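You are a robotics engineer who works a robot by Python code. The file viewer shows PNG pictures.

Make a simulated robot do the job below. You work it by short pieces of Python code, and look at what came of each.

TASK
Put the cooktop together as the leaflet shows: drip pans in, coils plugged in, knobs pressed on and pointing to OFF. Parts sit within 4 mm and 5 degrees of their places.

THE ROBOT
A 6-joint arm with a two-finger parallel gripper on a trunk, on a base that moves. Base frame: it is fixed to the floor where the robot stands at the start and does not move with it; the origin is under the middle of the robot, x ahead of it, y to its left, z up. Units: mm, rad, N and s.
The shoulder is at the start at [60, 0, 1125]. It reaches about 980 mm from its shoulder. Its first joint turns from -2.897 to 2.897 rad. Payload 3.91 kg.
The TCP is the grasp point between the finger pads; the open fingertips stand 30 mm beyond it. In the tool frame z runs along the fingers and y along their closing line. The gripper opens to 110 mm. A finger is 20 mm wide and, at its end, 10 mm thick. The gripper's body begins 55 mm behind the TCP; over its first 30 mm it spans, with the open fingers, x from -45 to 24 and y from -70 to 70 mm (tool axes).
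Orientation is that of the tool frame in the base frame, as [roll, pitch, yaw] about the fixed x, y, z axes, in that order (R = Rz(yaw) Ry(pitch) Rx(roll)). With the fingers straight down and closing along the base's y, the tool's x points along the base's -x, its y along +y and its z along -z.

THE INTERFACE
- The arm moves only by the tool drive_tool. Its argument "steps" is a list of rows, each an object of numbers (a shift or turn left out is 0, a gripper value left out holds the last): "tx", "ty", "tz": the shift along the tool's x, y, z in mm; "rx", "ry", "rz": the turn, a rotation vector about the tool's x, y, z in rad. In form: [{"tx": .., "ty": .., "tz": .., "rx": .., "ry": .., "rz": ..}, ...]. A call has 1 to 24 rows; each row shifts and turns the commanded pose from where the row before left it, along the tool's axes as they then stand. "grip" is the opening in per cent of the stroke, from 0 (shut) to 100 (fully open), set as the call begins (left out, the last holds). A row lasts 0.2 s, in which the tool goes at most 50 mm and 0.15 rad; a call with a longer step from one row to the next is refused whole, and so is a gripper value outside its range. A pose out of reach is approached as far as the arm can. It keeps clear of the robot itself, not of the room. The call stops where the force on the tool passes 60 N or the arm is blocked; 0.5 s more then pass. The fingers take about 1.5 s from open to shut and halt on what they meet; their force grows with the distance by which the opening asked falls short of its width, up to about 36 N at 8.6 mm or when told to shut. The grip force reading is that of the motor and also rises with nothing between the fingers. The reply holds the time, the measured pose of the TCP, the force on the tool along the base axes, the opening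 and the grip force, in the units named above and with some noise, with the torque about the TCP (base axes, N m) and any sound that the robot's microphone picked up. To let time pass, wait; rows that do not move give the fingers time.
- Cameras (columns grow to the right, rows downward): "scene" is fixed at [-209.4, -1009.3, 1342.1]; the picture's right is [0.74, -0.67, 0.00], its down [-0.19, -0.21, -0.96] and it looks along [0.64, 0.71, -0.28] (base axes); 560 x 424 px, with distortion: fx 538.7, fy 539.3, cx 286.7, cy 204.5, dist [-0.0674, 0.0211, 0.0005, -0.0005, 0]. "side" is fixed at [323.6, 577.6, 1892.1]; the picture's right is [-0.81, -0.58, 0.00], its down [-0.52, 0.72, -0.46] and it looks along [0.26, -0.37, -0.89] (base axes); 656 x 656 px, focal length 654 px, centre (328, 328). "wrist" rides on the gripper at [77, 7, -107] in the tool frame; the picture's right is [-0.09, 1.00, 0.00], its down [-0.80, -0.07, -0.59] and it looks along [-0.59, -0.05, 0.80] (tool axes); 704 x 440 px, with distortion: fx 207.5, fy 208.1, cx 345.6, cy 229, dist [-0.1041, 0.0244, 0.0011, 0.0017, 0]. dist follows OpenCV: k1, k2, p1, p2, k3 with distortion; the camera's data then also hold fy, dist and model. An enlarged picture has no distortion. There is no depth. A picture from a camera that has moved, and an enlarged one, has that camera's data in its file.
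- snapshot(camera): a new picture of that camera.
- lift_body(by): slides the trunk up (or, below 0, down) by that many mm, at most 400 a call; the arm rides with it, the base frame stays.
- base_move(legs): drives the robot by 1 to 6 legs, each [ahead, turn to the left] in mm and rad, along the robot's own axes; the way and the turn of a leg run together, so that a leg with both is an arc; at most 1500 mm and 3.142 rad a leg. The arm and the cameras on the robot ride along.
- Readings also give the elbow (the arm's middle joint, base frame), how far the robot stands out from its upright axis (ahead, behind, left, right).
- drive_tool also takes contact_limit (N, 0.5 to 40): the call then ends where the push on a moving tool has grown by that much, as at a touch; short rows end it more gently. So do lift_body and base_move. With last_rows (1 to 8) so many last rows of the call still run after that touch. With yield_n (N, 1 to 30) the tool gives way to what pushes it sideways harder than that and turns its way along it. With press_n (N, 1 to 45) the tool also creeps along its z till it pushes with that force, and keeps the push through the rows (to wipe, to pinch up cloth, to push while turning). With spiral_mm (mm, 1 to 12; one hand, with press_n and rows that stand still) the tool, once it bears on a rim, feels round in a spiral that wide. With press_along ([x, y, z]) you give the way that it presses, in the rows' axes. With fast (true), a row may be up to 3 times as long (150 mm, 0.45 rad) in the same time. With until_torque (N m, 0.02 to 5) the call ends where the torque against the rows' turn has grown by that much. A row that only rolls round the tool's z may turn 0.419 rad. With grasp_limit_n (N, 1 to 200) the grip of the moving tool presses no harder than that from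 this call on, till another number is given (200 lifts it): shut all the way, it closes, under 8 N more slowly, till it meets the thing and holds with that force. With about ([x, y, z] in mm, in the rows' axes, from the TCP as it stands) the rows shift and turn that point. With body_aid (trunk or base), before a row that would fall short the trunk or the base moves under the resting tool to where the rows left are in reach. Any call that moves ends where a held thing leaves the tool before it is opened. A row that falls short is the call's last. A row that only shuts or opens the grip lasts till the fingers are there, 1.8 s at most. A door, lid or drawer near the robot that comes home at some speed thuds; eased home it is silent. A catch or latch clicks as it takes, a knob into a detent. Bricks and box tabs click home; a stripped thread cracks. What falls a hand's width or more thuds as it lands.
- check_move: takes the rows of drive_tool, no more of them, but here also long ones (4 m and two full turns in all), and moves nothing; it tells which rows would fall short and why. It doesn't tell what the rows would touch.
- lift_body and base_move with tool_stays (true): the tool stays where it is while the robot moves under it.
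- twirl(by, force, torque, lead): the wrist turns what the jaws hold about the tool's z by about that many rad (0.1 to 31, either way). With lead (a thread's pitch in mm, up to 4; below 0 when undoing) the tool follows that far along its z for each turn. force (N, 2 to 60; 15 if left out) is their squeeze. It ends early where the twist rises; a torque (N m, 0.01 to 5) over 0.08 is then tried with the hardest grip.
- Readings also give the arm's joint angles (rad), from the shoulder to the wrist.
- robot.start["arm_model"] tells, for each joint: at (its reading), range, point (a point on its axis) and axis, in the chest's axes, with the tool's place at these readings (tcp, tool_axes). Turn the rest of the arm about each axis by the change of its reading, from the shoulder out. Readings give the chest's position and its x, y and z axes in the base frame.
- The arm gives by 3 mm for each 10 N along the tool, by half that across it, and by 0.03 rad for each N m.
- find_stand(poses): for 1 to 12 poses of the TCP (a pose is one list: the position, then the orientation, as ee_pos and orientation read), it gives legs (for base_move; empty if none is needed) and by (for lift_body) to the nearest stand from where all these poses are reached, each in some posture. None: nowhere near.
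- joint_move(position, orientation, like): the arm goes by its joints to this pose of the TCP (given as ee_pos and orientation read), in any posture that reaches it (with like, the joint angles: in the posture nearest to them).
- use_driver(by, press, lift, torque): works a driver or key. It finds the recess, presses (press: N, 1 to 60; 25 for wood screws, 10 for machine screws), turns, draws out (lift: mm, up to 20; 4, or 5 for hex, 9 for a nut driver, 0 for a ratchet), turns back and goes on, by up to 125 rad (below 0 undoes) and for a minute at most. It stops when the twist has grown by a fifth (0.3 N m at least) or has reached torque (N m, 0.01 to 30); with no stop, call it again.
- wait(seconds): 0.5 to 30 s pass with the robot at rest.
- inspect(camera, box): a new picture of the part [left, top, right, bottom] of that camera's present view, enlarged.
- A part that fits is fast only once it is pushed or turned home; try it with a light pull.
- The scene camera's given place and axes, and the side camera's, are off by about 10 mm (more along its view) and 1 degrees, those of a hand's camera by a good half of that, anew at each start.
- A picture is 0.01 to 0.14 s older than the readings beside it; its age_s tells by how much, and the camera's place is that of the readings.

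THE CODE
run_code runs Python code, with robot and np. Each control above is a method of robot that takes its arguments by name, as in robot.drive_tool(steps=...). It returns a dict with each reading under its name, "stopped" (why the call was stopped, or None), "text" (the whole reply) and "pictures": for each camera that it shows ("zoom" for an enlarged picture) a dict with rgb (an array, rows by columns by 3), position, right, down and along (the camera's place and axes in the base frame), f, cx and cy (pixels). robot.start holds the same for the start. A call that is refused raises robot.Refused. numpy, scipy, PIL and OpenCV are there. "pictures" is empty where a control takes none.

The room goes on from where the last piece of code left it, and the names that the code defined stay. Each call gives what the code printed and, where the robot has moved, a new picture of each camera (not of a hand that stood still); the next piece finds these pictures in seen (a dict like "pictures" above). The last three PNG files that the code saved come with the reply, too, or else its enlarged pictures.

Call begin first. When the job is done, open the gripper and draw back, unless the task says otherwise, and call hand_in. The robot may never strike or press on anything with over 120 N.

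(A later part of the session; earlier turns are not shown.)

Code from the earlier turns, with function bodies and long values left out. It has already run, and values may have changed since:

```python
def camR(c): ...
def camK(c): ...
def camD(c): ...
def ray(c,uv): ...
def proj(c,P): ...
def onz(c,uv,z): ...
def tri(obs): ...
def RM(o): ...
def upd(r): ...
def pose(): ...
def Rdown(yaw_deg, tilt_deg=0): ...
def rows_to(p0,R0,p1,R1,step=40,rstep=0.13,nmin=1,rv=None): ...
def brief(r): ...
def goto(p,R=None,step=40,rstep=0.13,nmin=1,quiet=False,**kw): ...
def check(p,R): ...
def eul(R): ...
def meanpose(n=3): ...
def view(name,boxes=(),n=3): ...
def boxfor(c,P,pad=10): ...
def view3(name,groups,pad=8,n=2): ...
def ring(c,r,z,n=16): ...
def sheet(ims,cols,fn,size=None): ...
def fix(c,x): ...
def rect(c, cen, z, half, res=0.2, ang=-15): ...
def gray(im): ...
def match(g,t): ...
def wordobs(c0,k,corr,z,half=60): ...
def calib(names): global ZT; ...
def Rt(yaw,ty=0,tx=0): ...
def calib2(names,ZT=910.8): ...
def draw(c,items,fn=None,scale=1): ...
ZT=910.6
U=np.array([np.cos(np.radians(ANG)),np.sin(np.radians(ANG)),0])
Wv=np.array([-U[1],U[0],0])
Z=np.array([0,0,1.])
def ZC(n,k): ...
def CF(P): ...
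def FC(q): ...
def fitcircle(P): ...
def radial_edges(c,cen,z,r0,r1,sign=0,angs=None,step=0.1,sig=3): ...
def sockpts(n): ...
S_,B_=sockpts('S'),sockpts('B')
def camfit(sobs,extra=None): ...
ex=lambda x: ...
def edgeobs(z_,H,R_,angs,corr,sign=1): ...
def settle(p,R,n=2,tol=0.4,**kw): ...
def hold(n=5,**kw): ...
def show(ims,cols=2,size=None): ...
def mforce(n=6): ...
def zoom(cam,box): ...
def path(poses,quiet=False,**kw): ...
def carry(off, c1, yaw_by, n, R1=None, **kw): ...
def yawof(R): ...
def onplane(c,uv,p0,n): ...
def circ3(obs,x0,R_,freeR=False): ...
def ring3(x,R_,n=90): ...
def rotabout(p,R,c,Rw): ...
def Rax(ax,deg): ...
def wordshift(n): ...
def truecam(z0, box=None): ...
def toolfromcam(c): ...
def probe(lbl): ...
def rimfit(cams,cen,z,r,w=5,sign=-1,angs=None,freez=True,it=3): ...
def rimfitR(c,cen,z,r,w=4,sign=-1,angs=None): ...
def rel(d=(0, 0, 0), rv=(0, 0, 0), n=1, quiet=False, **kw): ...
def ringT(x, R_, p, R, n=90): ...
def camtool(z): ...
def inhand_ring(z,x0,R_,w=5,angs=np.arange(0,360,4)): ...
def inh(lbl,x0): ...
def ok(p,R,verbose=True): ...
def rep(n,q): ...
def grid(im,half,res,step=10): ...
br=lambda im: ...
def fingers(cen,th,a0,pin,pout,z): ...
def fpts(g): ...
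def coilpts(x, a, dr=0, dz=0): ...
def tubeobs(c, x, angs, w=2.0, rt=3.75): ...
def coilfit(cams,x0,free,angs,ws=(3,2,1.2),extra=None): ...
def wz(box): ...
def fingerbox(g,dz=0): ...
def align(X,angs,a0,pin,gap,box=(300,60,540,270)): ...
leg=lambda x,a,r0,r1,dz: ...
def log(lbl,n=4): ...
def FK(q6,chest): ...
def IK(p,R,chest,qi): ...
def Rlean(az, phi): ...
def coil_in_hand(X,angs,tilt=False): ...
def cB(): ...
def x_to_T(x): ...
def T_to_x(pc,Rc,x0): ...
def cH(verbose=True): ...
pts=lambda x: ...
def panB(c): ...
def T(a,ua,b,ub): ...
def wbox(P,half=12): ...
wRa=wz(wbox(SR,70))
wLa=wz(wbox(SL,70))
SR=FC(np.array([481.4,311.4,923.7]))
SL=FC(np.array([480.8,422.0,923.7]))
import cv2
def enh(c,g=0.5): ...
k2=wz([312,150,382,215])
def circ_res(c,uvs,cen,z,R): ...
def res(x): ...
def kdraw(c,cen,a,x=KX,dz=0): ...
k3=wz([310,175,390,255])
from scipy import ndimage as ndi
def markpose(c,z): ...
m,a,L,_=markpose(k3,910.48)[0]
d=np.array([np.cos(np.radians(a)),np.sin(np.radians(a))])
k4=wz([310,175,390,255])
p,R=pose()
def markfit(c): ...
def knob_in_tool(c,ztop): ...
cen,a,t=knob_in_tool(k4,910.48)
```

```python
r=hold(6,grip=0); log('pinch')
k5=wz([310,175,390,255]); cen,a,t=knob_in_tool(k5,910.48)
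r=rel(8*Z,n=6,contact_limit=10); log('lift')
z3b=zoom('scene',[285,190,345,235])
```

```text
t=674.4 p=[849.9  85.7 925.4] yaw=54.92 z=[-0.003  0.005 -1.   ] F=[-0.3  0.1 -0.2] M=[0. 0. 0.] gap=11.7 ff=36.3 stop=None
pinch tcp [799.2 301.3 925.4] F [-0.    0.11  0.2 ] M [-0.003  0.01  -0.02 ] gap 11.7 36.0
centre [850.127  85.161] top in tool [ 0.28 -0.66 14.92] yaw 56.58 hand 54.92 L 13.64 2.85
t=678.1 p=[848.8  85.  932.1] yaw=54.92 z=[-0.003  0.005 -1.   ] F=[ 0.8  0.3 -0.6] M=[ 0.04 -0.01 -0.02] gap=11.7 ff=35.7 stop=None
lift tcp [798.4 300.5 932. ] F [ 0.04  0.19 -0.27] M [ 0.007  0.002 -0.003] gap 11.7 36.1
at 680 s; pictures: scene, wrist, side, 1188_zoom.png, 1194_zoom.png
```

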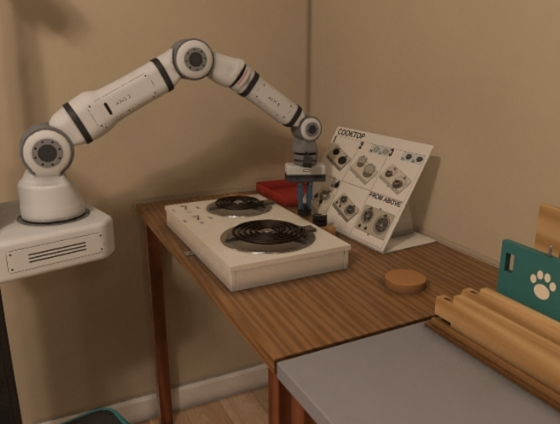

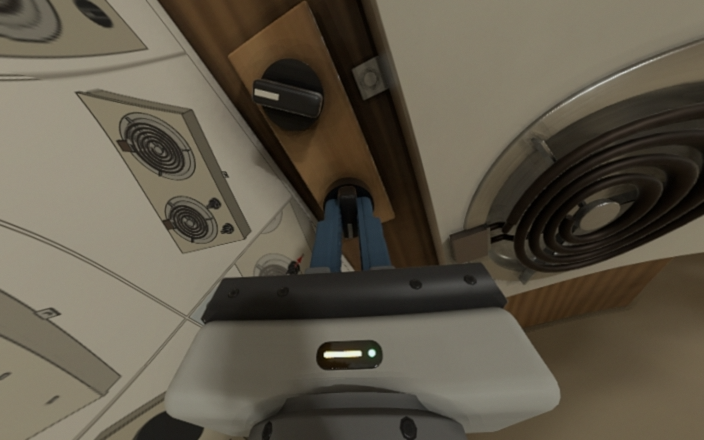

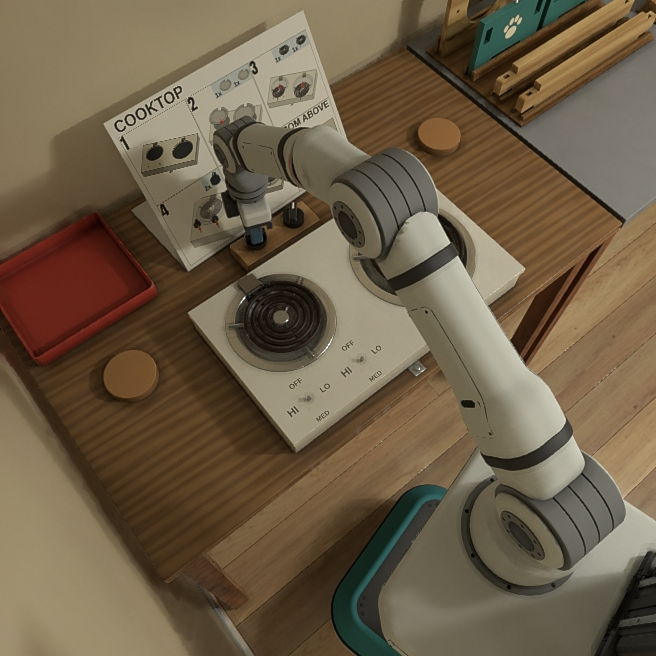

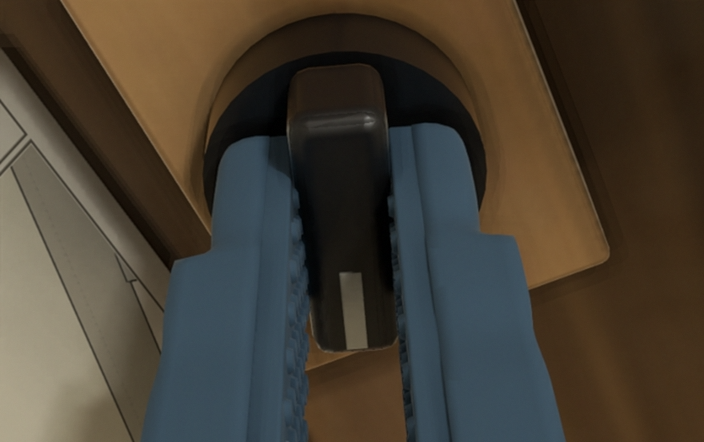

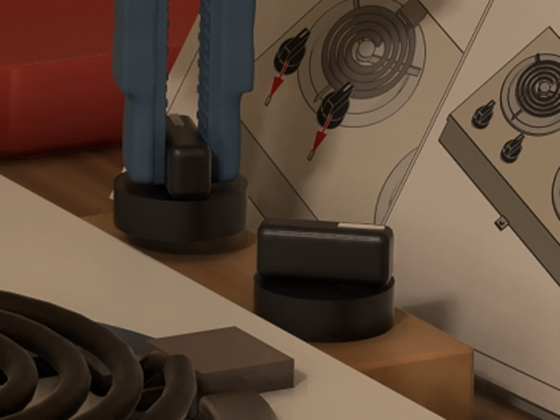

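```python
r=rel(22*Z,n=6,contact_limit=10)
z3b=zoom('scene',[285,180,345,225])
r=rel(45*Z,n=3)
r=goto(np.array([SL[0],SL[1],1000.]),Rdown(-14.9),step=25)
r=goto(np.array([SL[0],SL[1],976.]),Rdown(-14.9),step=8); r=hold(2)
h1=wz([310,165,390,245]); z5b=zoom('scene',[165,178,225,223])
```

```text
t=681.8 p=[849.9  85.6 955.1] yaw=54.92 z=[-0.003  0.005 -1.   ] F=[0.3 0.  0.2] M=[ 0.01 -0.01 -0.01] gap=11.7 ff=36.1 stop=None
t=682.9 p=[847.3  86.1 999.6] yaw=54.92 z=[-0.003  0.005 -1.   ] F=[-0.8  0.6 -0.7] M=[ 0.04 -0.02 -0.02] gap=11.7 ff=35.9 stop=None
t=686.2 p=[575.3 280.7 998.2] yaw=-14.76 z=[-0.    -0.001 -1.   ] F=[-0.7 -0.1  0.1] M=[0.   0.03 0.03] gap=11.7 ff=35.6 stop=None
t=687.1 p=[571.5 286.8 975. ] yaw=-14.76 z=[-0.    -0.001 -1.   ] F=[ 0.2 -0.4 -0.3] M=[-0.01  0.06 -0.03] gap=11.7 ff=36.3 stop=None
t=687.5 p=[571.6 286.8 975.3] yaw=-14.76 z=[-0.    -0.001 -1.   ] F=[-0.3  0.6  0. ] M=[-0.03  0.    0.  ] gap=11.7 ff=35.5 stop=None
at 688 s; pictures: scene, wrist, side, 1197_zoom.png, 1202_zoom.png, 1203_zoom.png
```

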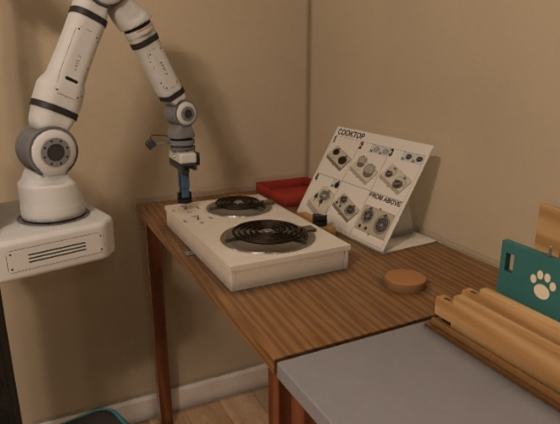

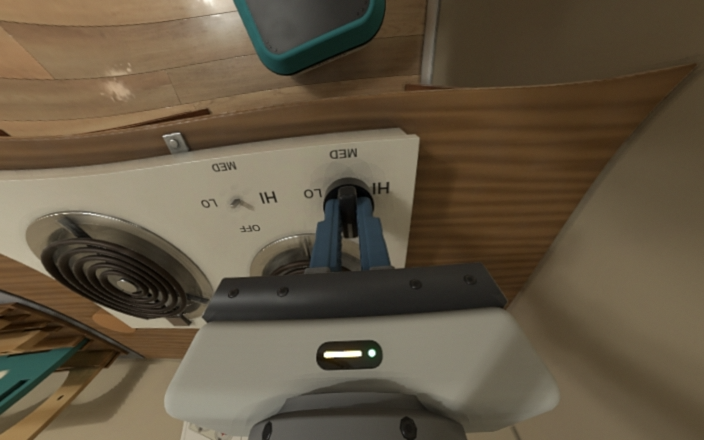

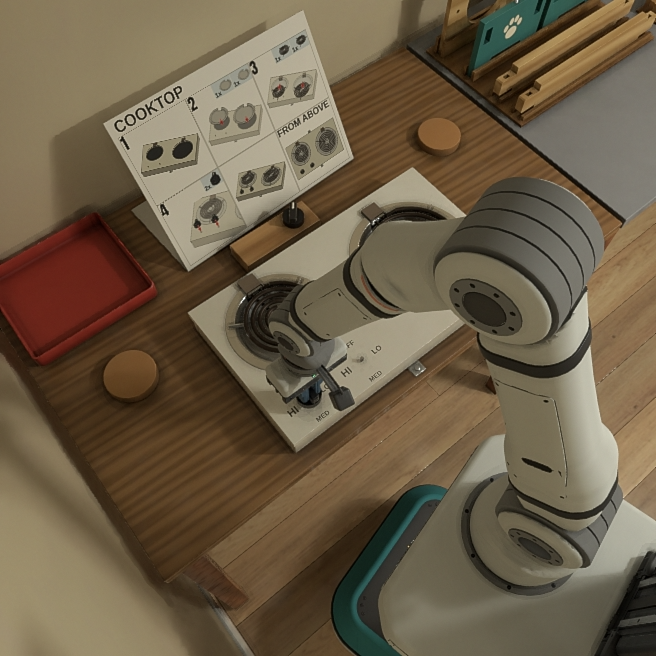

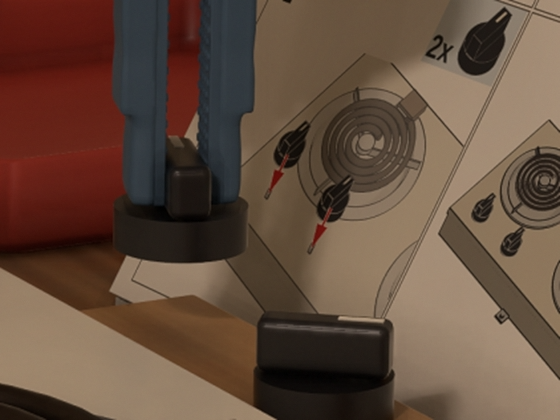

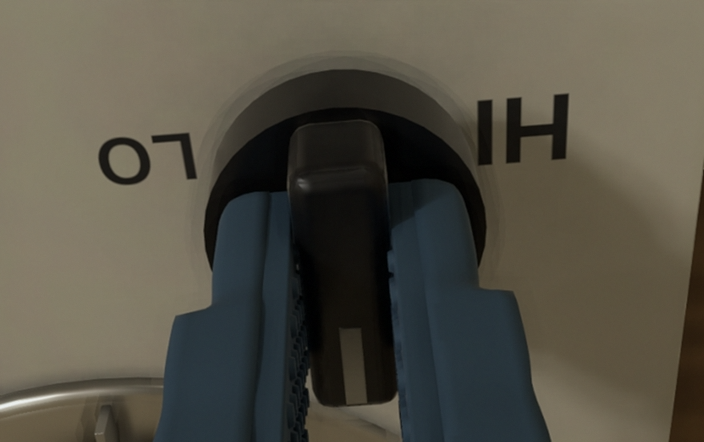

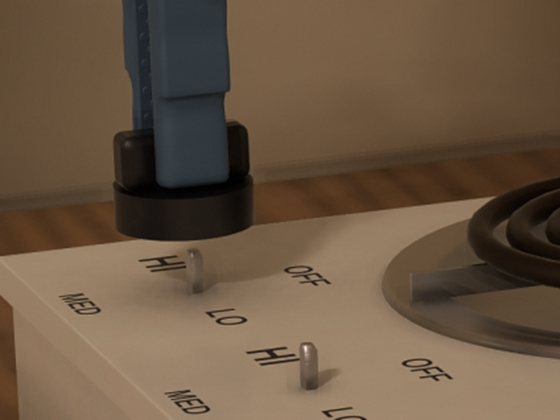

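```python
def mpose(n=4):
    ps=[]
    for i in range(n):
        r=robot.snapshot(camera='wrist')
        if 'ee_pos' in r: ps.append(r['ee_pos'])
    return np.mean(ps,0) if ps else pose()[0]
kt=np.array([0.3,-0.2,44.2])  # knob bottom centre in the tool frame
p,R=pose(); kb=p+R@kt; print(kb, SL)
d=SL-kb; d[2]=-4
r=rel(d,n=3); log('al')
p,R=pose(); kb=p+R@kt; print(kb-SL, yawof(R))
h1=wz([310,165,390,245]); z5b=zoom('scene',[168,188,204,215]); z4b=zoom('side',[285,375,335,425])
def kover(c,kb):
    return draw(enh(c,0.6),[(ring(kb[:2],20.9,kb[2],72),(255,0,0),'c'),(ring(kb[:2],20.9,kb[2]+12.6,72),(255,0,0),'c'),(np.array([kb]),(255,0,0),'p'),(np.array([S_,S_-[0,0,13.1]]),(0,255,0),'p')])
S_=SL
show([kover(h1,kb),kover(z5b,kb),kover(z4b,kb)],cols=2)
```

```text
[571.252 286.658 931.1  ] [573.144 284.181 923.7  ]
t=688.4 p=[573.5 285.1 972.4] yaw=-14.76 z=[-0.    -0.001 -1.   ] F=[-0.5  0.2  0.1] M=[ 0.01  0.01 -0.02] gap=11.7 ff=36.3 stop=None
al tcp [480.5 423.1 972.5] F [ 0.1  -0.03 -0.13] M [-0.001 -0.005  0.005] gap 11.7 36.1
[-0.391  0.976  4.6  ] -14.758971884270592
at 690 s; pictures: scene, wrist, side, v068.png
```

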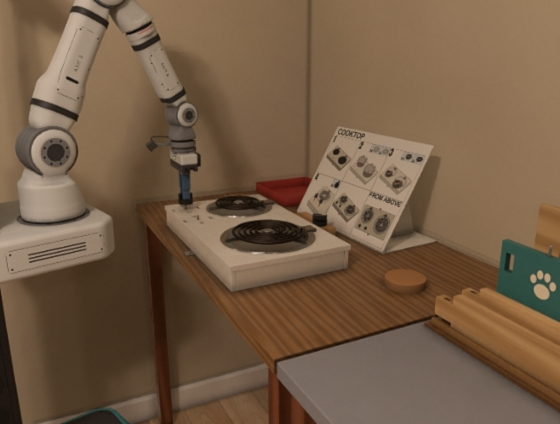

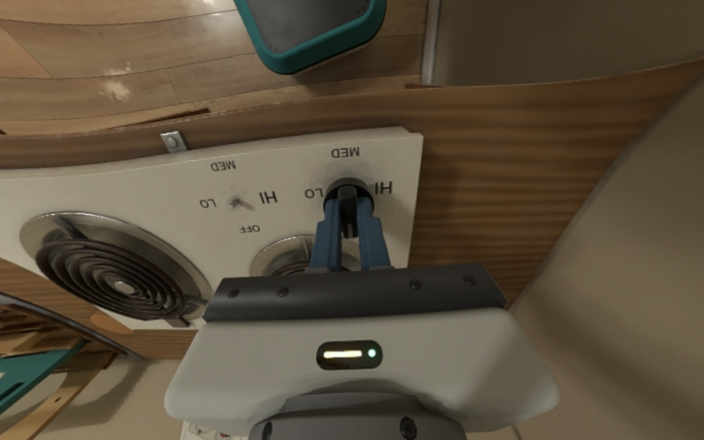

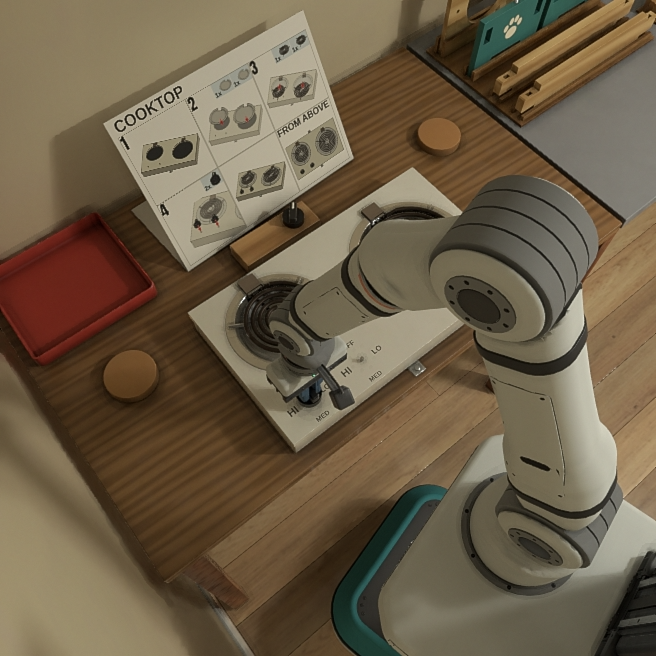

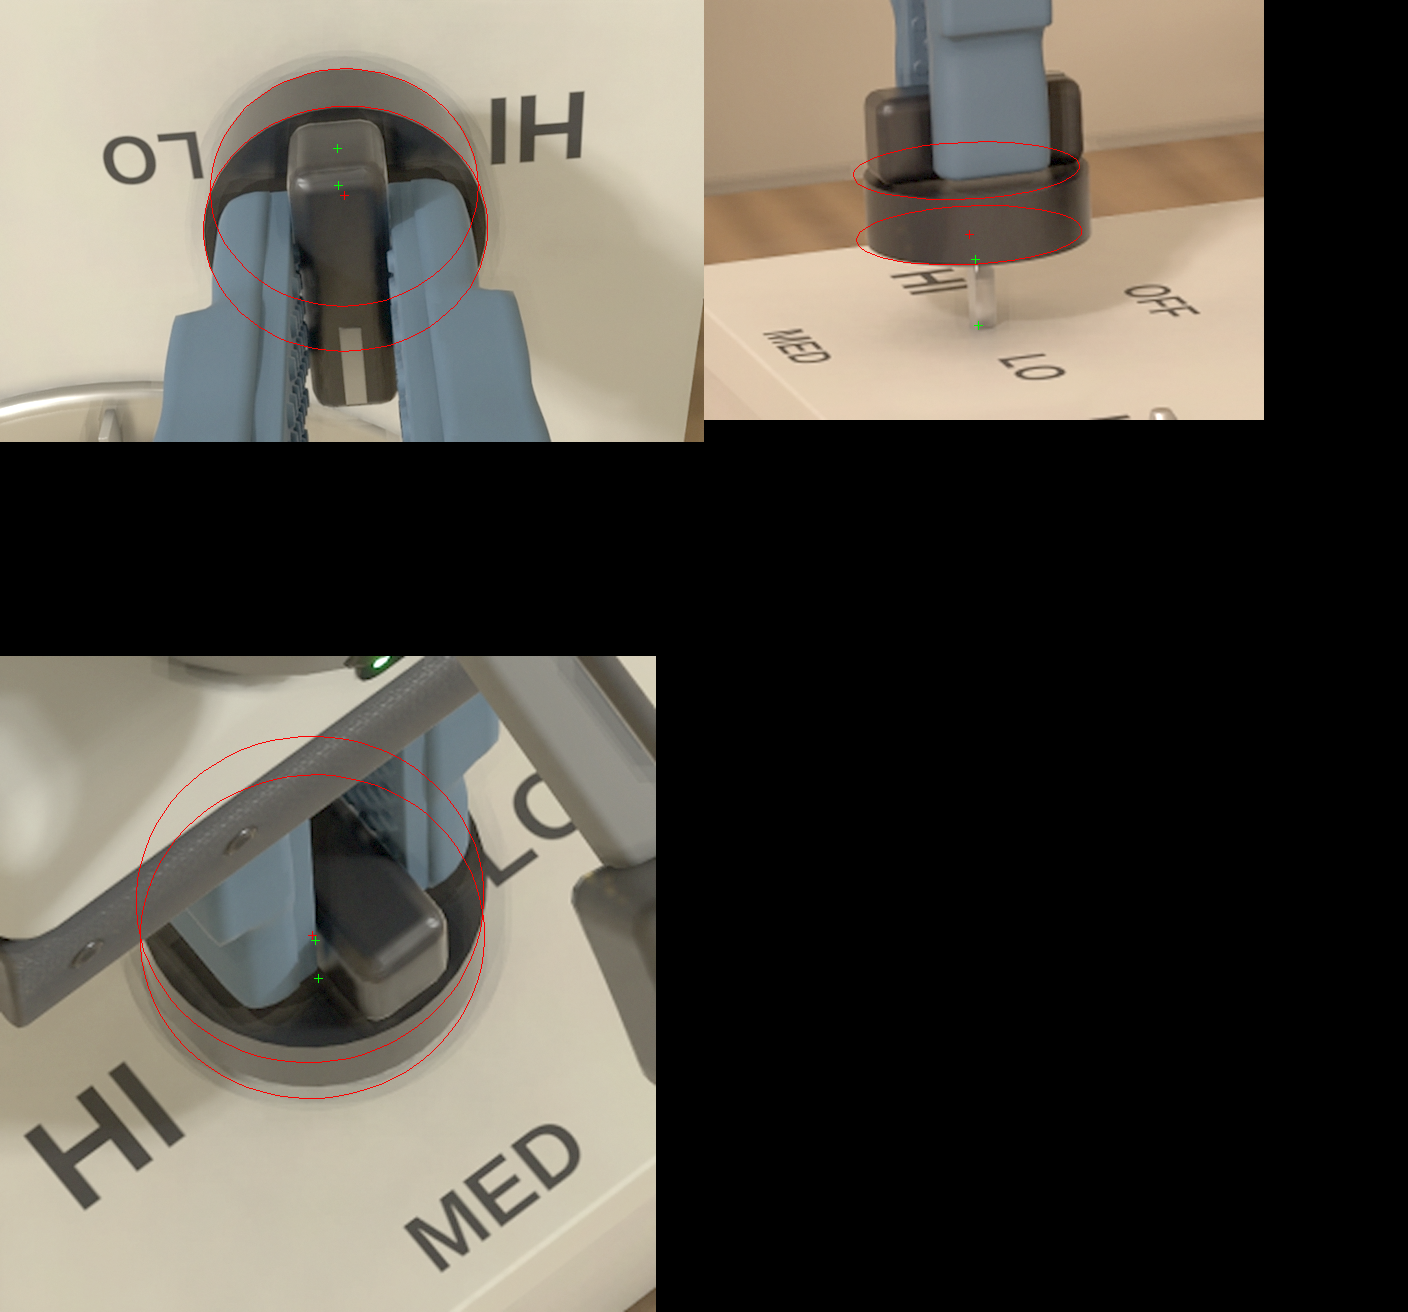

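```python
def gray(c,cen,z,half,res): 
    o=rect(c,cen,z,half,res,ang=-14.9); return o
o=rect(wLa,SL[:2],922.5,8,0.025,ang=-14.9); o2=rect(wRa,SR[:2],922.5,8,0.025,ang=-14.9)
print([type(x) for x in o])
h2=wz([200,130,420,250])
a1=rect(wLa,SL[:2],ZT,70,0.2,ang=-14.9)[0]; a2=rect(h2,SL[:2],ZT,70,0.2,ang=-14.9)[0]
show([o[0],o2[0],a1,a2],cols=2)
```

```text
[<class 'numpy.ndarray'>, <class 'function'>]
at 690 s; pictures: v069.png
```

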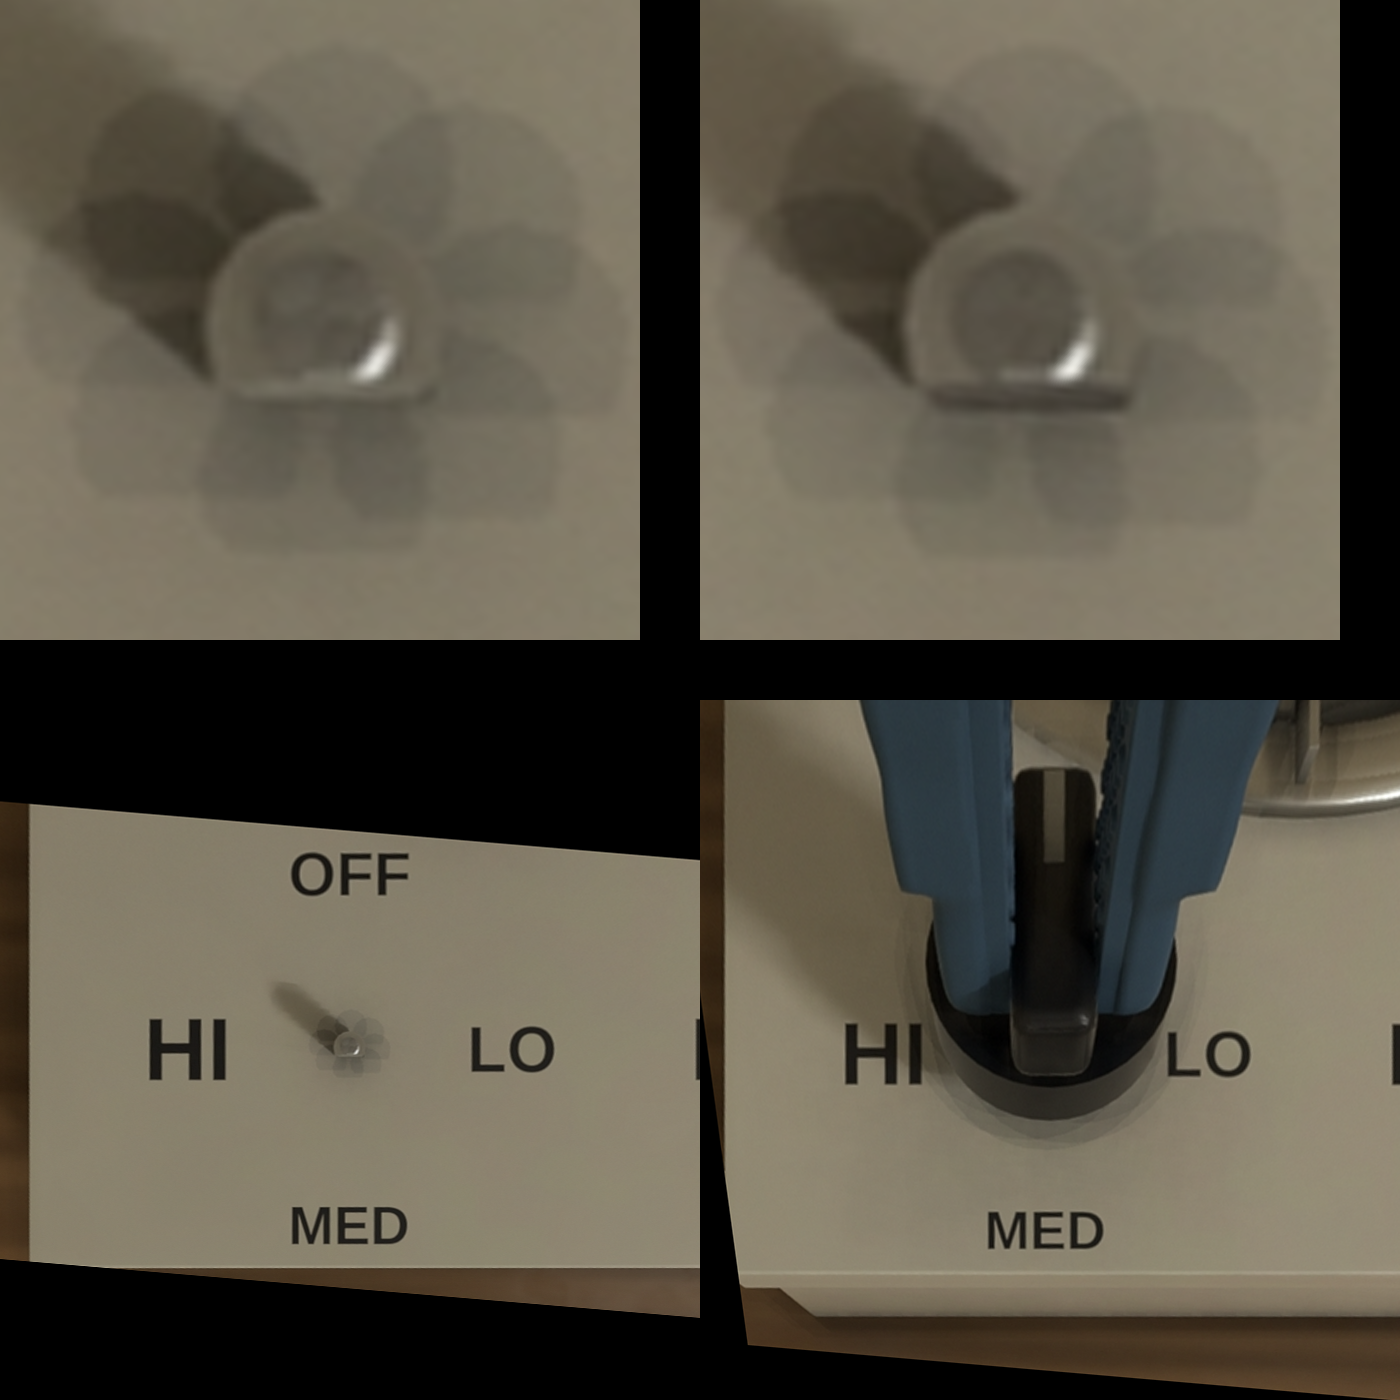

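```python
def shaft_now(ref,S,box=[200,130,420,250]):
    c=wz(box)
    a1=cv2.cvtColor(rect(ref,S[:2],ZT,70,0.2,ang=-14.9)[0],cv2.COLOR_RGB2GRAY).astype(np.float32)
    a2=cv2.cvtColor(rect(c,S[:2],ZT,70,0.2,ang=-14.9)[0],cv2.COLOR_RGB2GRAY).astype(np.float32)
    ds=[]
    for (x0,y0,x1,y1) in ((138,310,205,390),(490,315,565,382),(280,497,418,553)):
        T_=a1[y0:y1,x0:x1]; m=25
        s=cv2.matchTemplate(a2[y0-m:y1+m,x0-m:x1+m],T_,cv2.TM_CCOEFF_NORMED)
        j,i=np.unravel_index(s.argmax(),s.shape)
        def sub(a,b,c_): return 0.5*(a-c_)/(a-2*b+c_)
        try: dx=i-m+sub(*s[j,i-1:i+2]); dy=j-m+sub(*s[j-1:j+2,i])
        except Exception: dx,dy=i-m,j-m
        ds.append((-dy*0.2,-dx*0.2,s.max()))
    ds=np.array(ds); good=ds[:,2]>0.8
    du,dw=ds[good,:2].mean(0) if good.any() else (np.nan,np.nan)
    Sn=S+du*U+dw*Wv
    p,R=pose(); kb=p+R@kt; e=kb-Sn
    print('letters',np.round(ds,2).tolist(),' knob-shaft u,w,z',np.round([e@U,e@Wv,e[2]],2),'yaw',round(yawof(R),2))
    return e
e=shaft_now(wLa,SL)
r=rel(np.r_[-e[:2],-8.0],n=10,contact_limit=4); log('touch')
e=shaft_now(wLa,SL)
z5b=zoom('scene',[168,188,204,215])
```

```text
letters [[-0.86, 0.82, 0.95], [-0.98, 0.75, 0.99], [-0.97, 0.78, 0.99]]  knob-shaft u,w,z [0.31 0.06 4.6 ] yaw -14.76
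t=692.7 p=[573.5 284.5 965. ] yaw=-14.76 z=[-0.002 -0.    -1.   ] F=[-1.2 -0.2  1. ] M=[0.03 0.04 0.02] gap=11.7 ff=36.7 stop=None
touch tcp [481.  422.4 964.9] F [-1.06  0.04  0.27] M [0.006 0.035 0.002] gap 11.7 36.1
letters [[-0.73, 0.14, 0.95], [-0.84, 0.1, 0.98], [-0.81, 0.11, 0.98]]  knob-shaft u,w,z [ 0.57  0.03 -3.  ] yaw -14.76
at 695 s; pictures: scene, wrist, side, 1215_zoom.png, 1221_zoom.png, 1222_zoom.png
```

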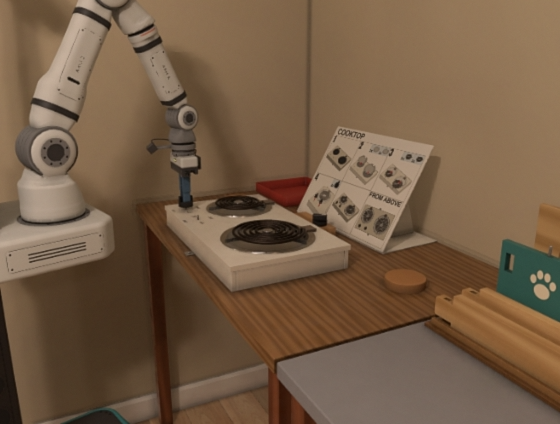

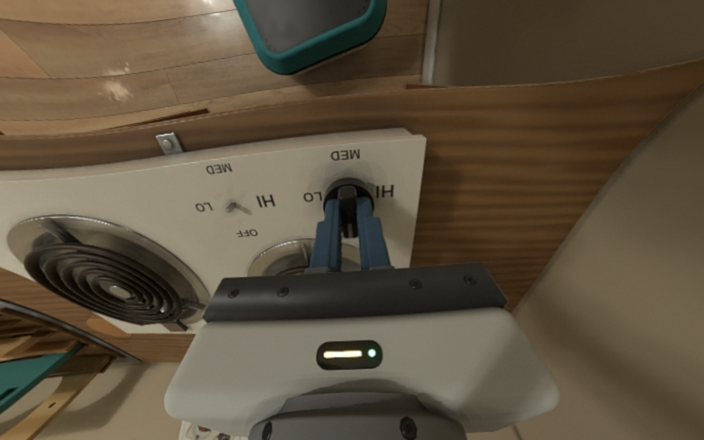

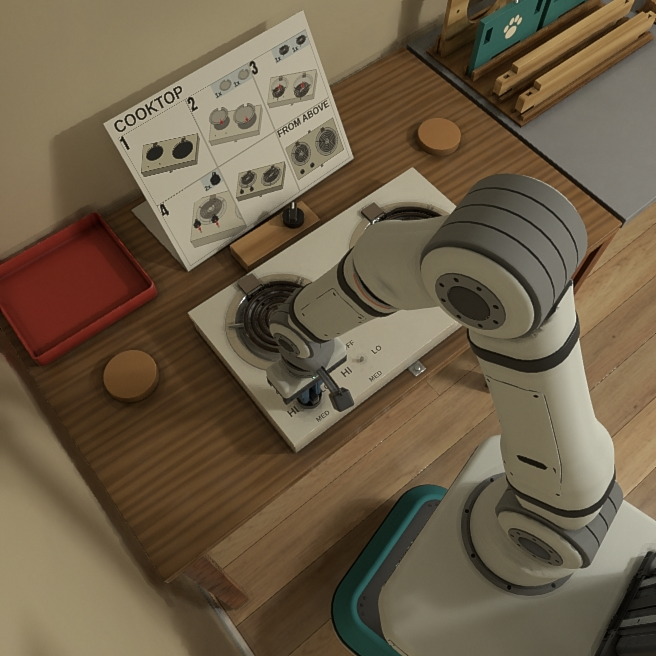

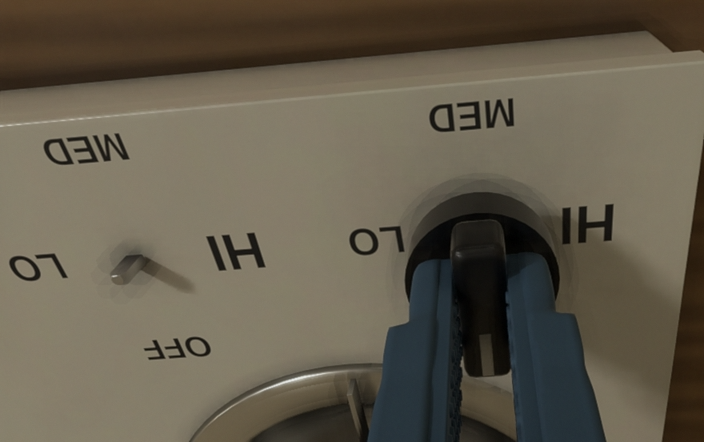

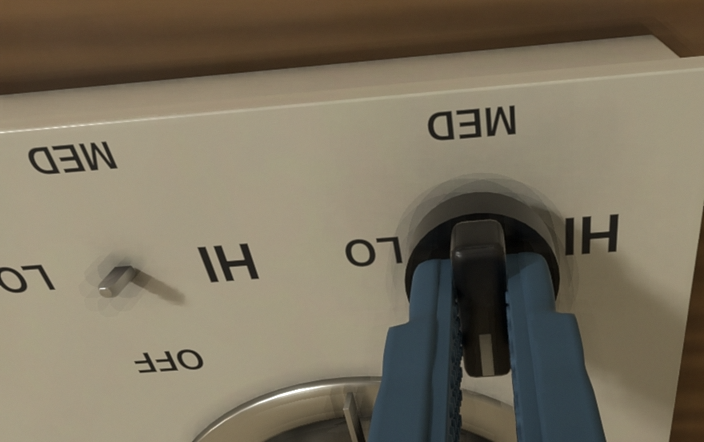

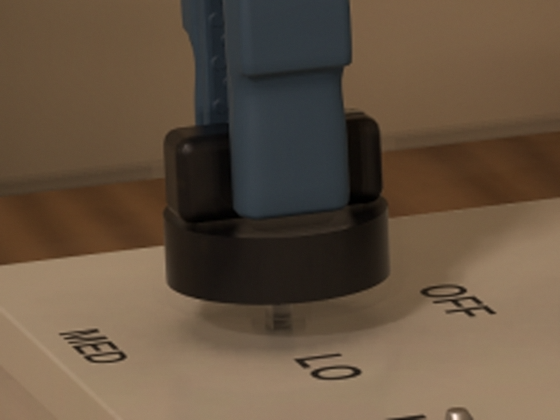

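```python
r=rel(-0.3*U-5.0*Z,n=7,contact_limit=8); log('5')
t=r['text']
if not r['stopped'] and 'heard' not in t:
    r=rel(-4.0*Z,n=7,contact_limit=8); log('4')
e=shaft_now(wLa,SL)
z5b=zoom('scene',[168,188,204,215])
```

```text
t=696.4 p=[573.7 285.7 960.4] yaw=-14.76 z=[-0.003 -0.002 -1.   ] F=[-2.4 -0.5  2.2] M=[-0.08  0.1  -0.01] gap=11.7 ff=36.1 stop=None
5 tcp [480.9 423.6 960.2] F [-1.8  -1.85  0.54] M [-0.075  0.089  0.01 ] gap 11.7 36.2
t=700.1 p=[573.4 286.  957.6] yaw=-14.76 z=[ 0.     0.001 -1.   ] F=[-5.3  0.9  4.2] M=[ 0.05 -0.21  0.05] gap=11.7 ff=36.1 stop=None
   !! heard: snap
4 tcp [480.6 423.8 957.6] F [-3.9   0.22  2.33] M [ 0.096 -0.042  0.022] gap 11.7 36.0
letters [[0.55, 1.98, 0.96], [0.53, 1.22, 0.99], [0.16, 1.56, 0.98]]  knob-shaft u,w,z [ -0.93   0.11 -10.3 ] yaw -14.64
at 702 s; pictures: scene, wrist, side, 1234_zoom.png, 1235_zoom.png
```

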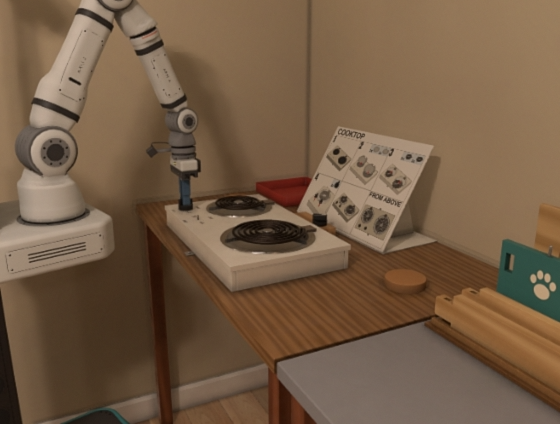

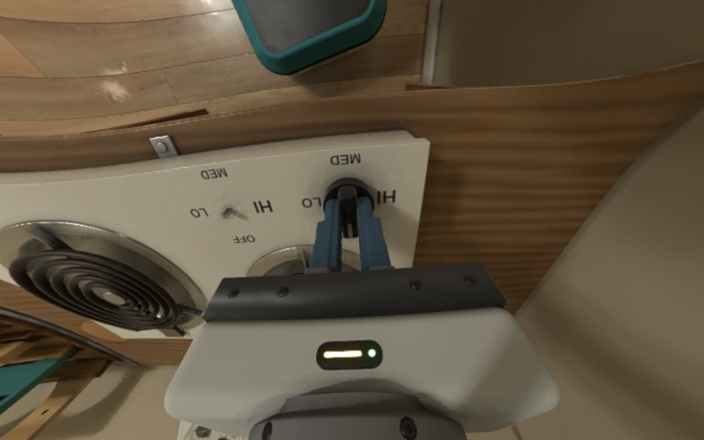

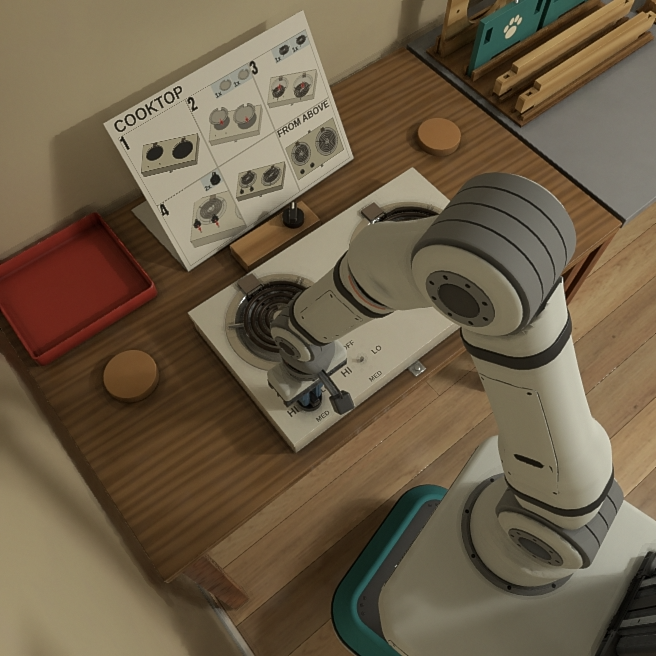

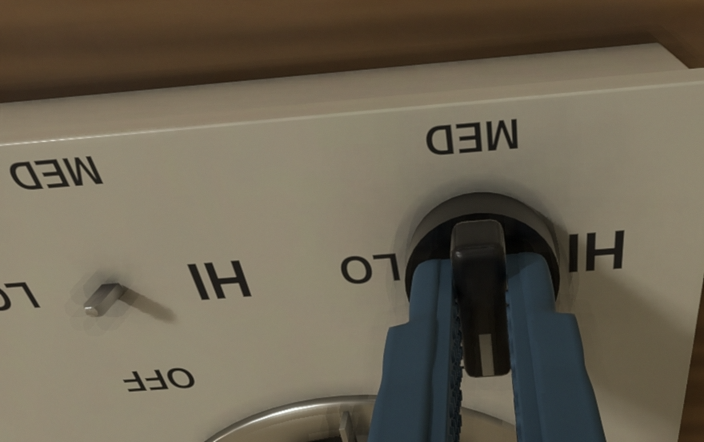

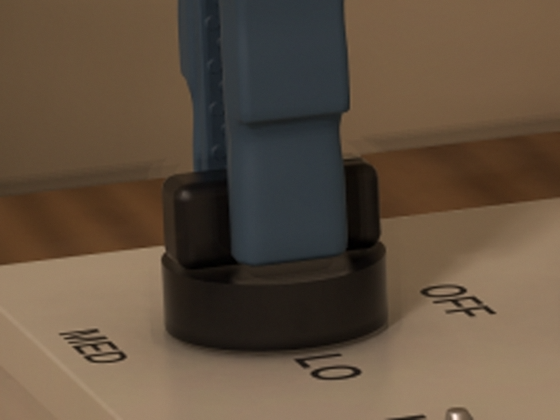

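```python
r=rel(-0.5*U-2.5*Z,n=6,contact_limit=6); log('press')
r=rel(4.5*Z,n=10,contact_limit=9); log('pull')
z5b=zoom('scene',[168,188,204,215])
```

```text
t=704.1 p=[573.3 286.1 957.6] yaw=-14.76 z=[-0.    -0.002 -1.   ] F=[-1.8 -3.   0.1] M=[ 0.04 -0.04  0.03] gap=11.7 ff=35.5 stop=stopped in row 6: the force on the tool changed by as much as was asked; the commanded pose now lies on the row's line, as far along as the tool got
press tcp [480.5 423.9 957.6] F [-1.45 -3.07  0.62] M [-0.003 -0.016  0.012] gap 11.7 36.0
t=708.6 p=[573.9 286.1 957.8] yaw=-14.76 z=[-0.    -0.002 -1.   ] F=[-1.2  0.5 -0.5] M=[0.04 0.03 0.  ] gap=11.7 ff=36.5 stop=stopped in row 10: the force on the tool changed by as much as was asked; the commanded pose now lies on the row's line, as far along as the tool got
   !! heard: pop
pull tcp [481.  424.  957.7] F [-0.41  0.06 -0.12] M [0.006 0.015 0.005] gap 11.7 36.2
at 711 s; pictures: scene, wrist, side, 1247_zoom.png
```

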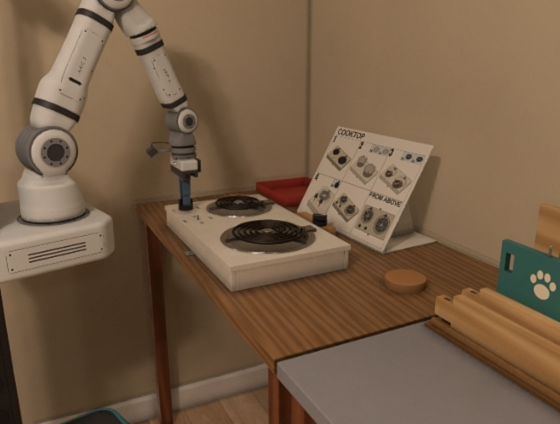

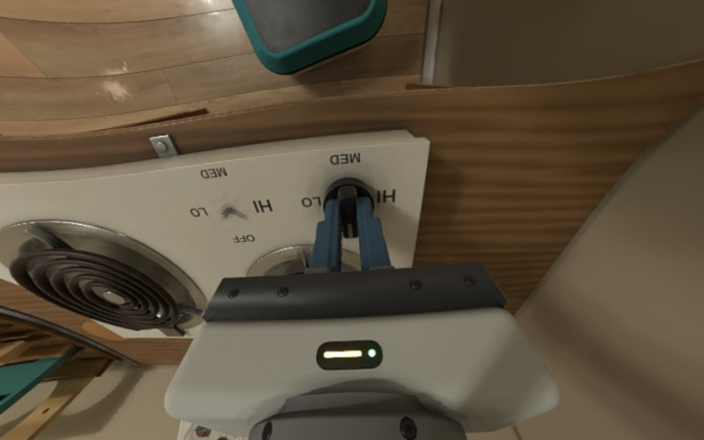

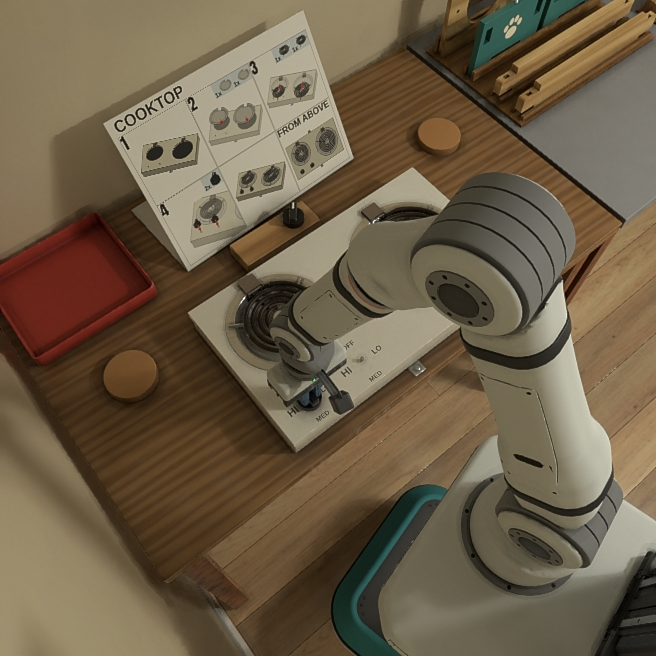

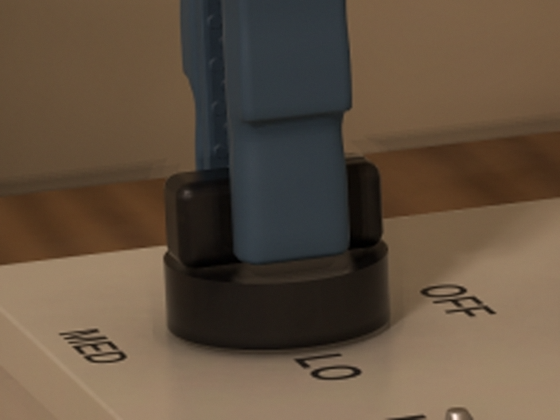

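```python
r=rel(-0.3*U-3.0*Z,n=6,contact_limit=7); log('press')
z5b=zoom('scene',[168,188,204,215])
```

```text
t=712.5 p=[573.6 284.4 955.6] yaw=-14.76 z=[-0.    -0.002 -1.   ] F=[-0.7  0.3  1.2] M=[0.02 0.02 0.  ] gap=11.7 ff=36.1 stop=stopped in row 6: the force on the tool changed by as much as was asked; the commanded pose now lies on the row's line, as far along as the tool got
press tcp [481.2 422.3 955.6] F [-0.17 -0.21  0.66] M [ 0.025 -0.017 -0.002] gap 11.7 35.9
at 715 s; pictures: scene, wrist, side, 1254_zoom.png
```

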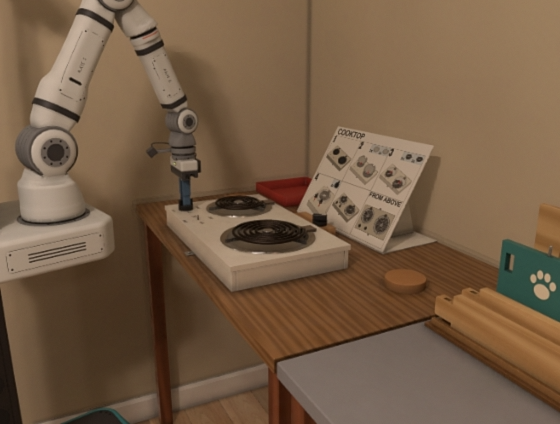

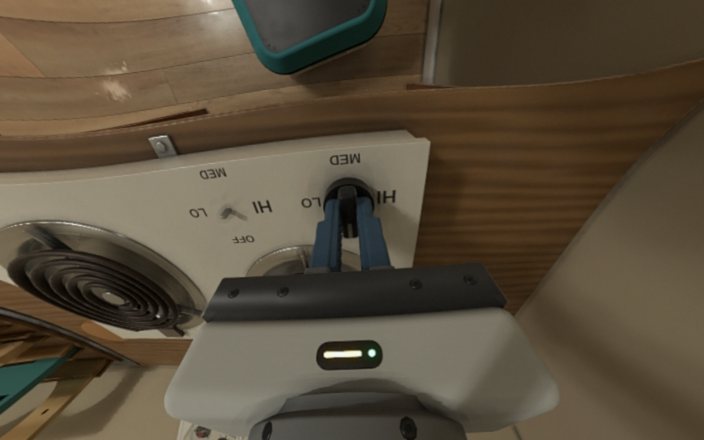

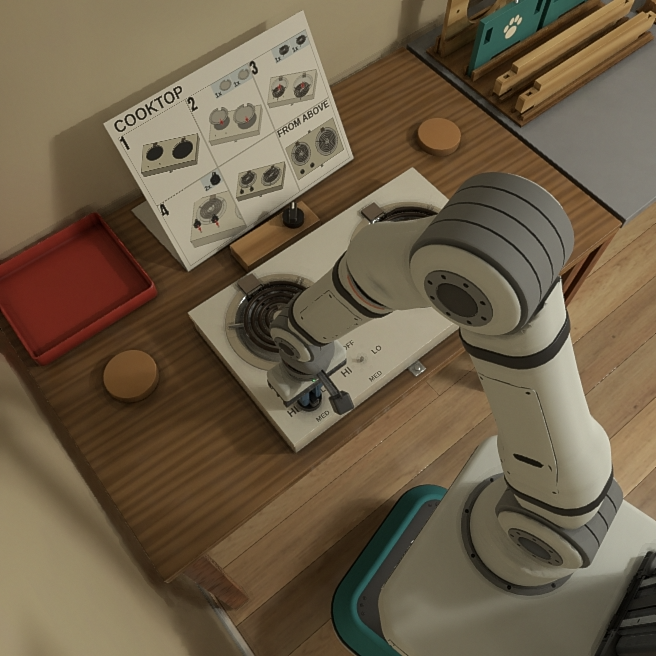

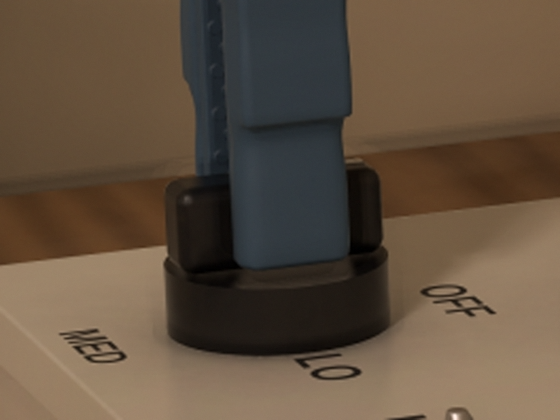

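```python
r=rel(7*Z,n=10,contact_limit=3); log('lift')
e=shaft_now(wLa,SL)
z5b=zoom('scene',[168,188,204,215])
```

```text
t=716.4 p=[574.3 284.  958.6] yaw=-14.76 z=[-0.    -0.002 -1.   ] F=[-0.9  0.2 -0.4] M=[ 0.    0.02 -0.02] gap=11.7 ff=35.9 stop=stopped in row 7: the force on the tool changed by as much as was asked; the commanded pose now lies on the row's line, as far along as the tool got
lift tcp [482.  422.1 958.5] F [-0.6   0.02  0.09] M [-0.002  0.038 -0.005] gap 11.7 36.3
letters [[0.77, 0.19, 0.96], [0.7, 0.0, 0.99], [0.63, 0.1, 0.98]]  knob-shaft u,w,z [ 0.17 -0.25 -9.4 ] yaw -14.76
at 718 s; pictures: scene, wrist, side, 1261_zoom.png, 1262_zoom.png
```

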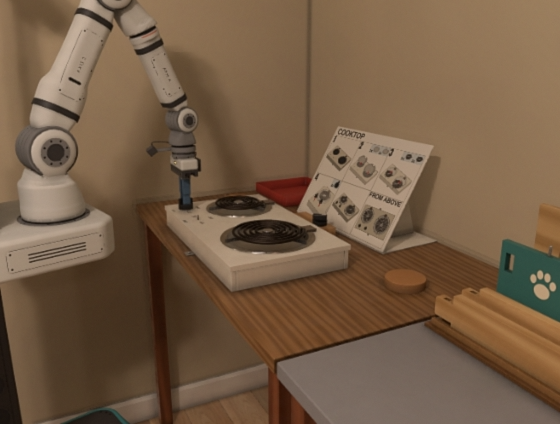

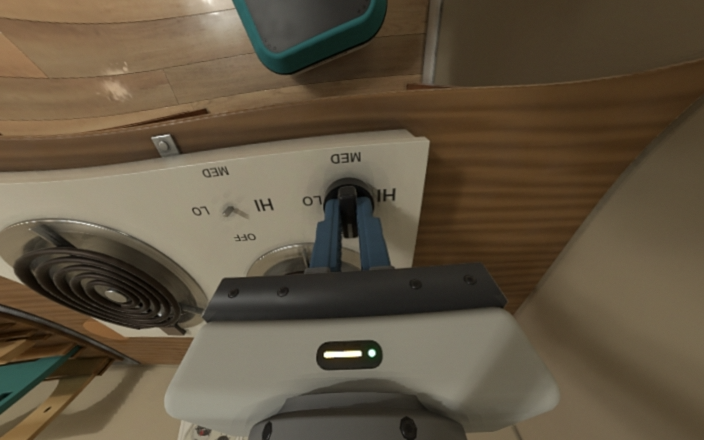

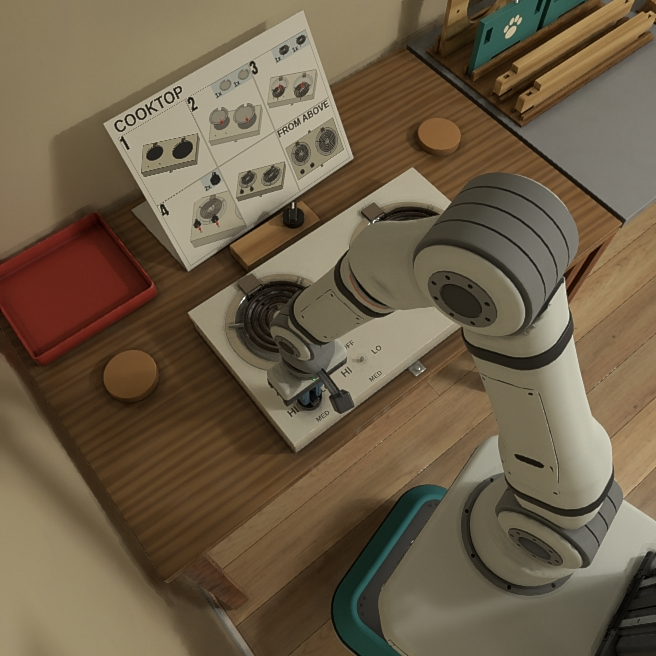

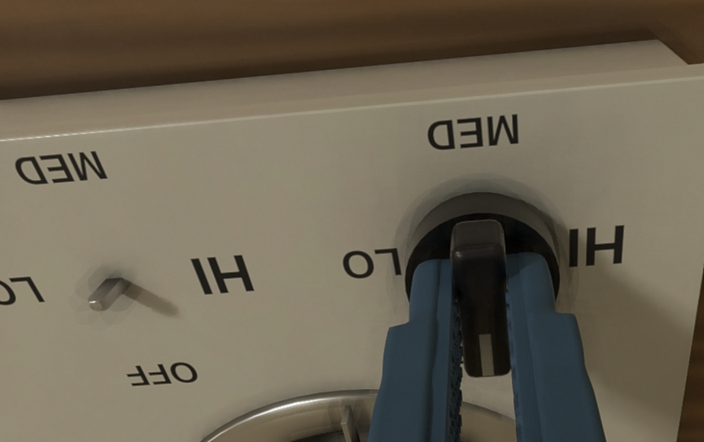

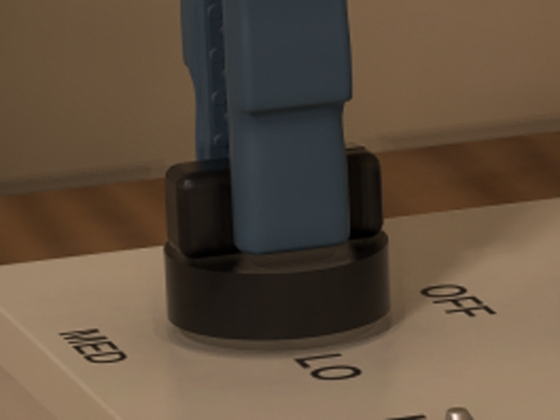

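```python
r=rel(6*Z-0.3*U,n=8,contact_limit=8); log('lift')
e=shaft_now(wLa,SL)
r=rel(np.r_[-0.5*e[:2],-(e[2]+12.0)],n=12,contact_limit=8); log('press')
z5b=zoom('scene',[168,188,204,215])
```

```text
t=720.4 p=[573.3 285.  963.9] yaw=-14.87 z=[-0.005 -0.    -1.   ] F=[-1.5  0.8 -0.4] M=[ 0.05  0.06 -0.02] gap=11.7 ff=35.5 stop=None
lift tcp [480.8 422.7 964. ] F [-2.75  0.24 -0.53] M [0.016 0.123 0.003] gap 11.7 36.0
letters [[-0.81, 0.56, 0.95], [-1.03, 0.51, 0.99], [-0.95, 0.6, 0.99]]  knob-shaft u,w,z [ 0.37 -0.09 -3.9 ] yaw -14.87
t=725.1 p=[573.9 285.8 955.6] yaw=-14.76 z=[-0.001 -0.    -1.   ] F=[ 0.6 -0.2  0.7] M=[ 0.05  0.03 -0.01] gap=11.7 ff=36.2 stop=None
press tcp [481.2 423.8 955.5] F [-0.24  0.1  -0.2 ] M [-0.02   0.008  0.028] gap 11.7 36.0
at 727 s; pictures: scene, wrist, side, 1269_zoom.png, 1275_zoom.png
```

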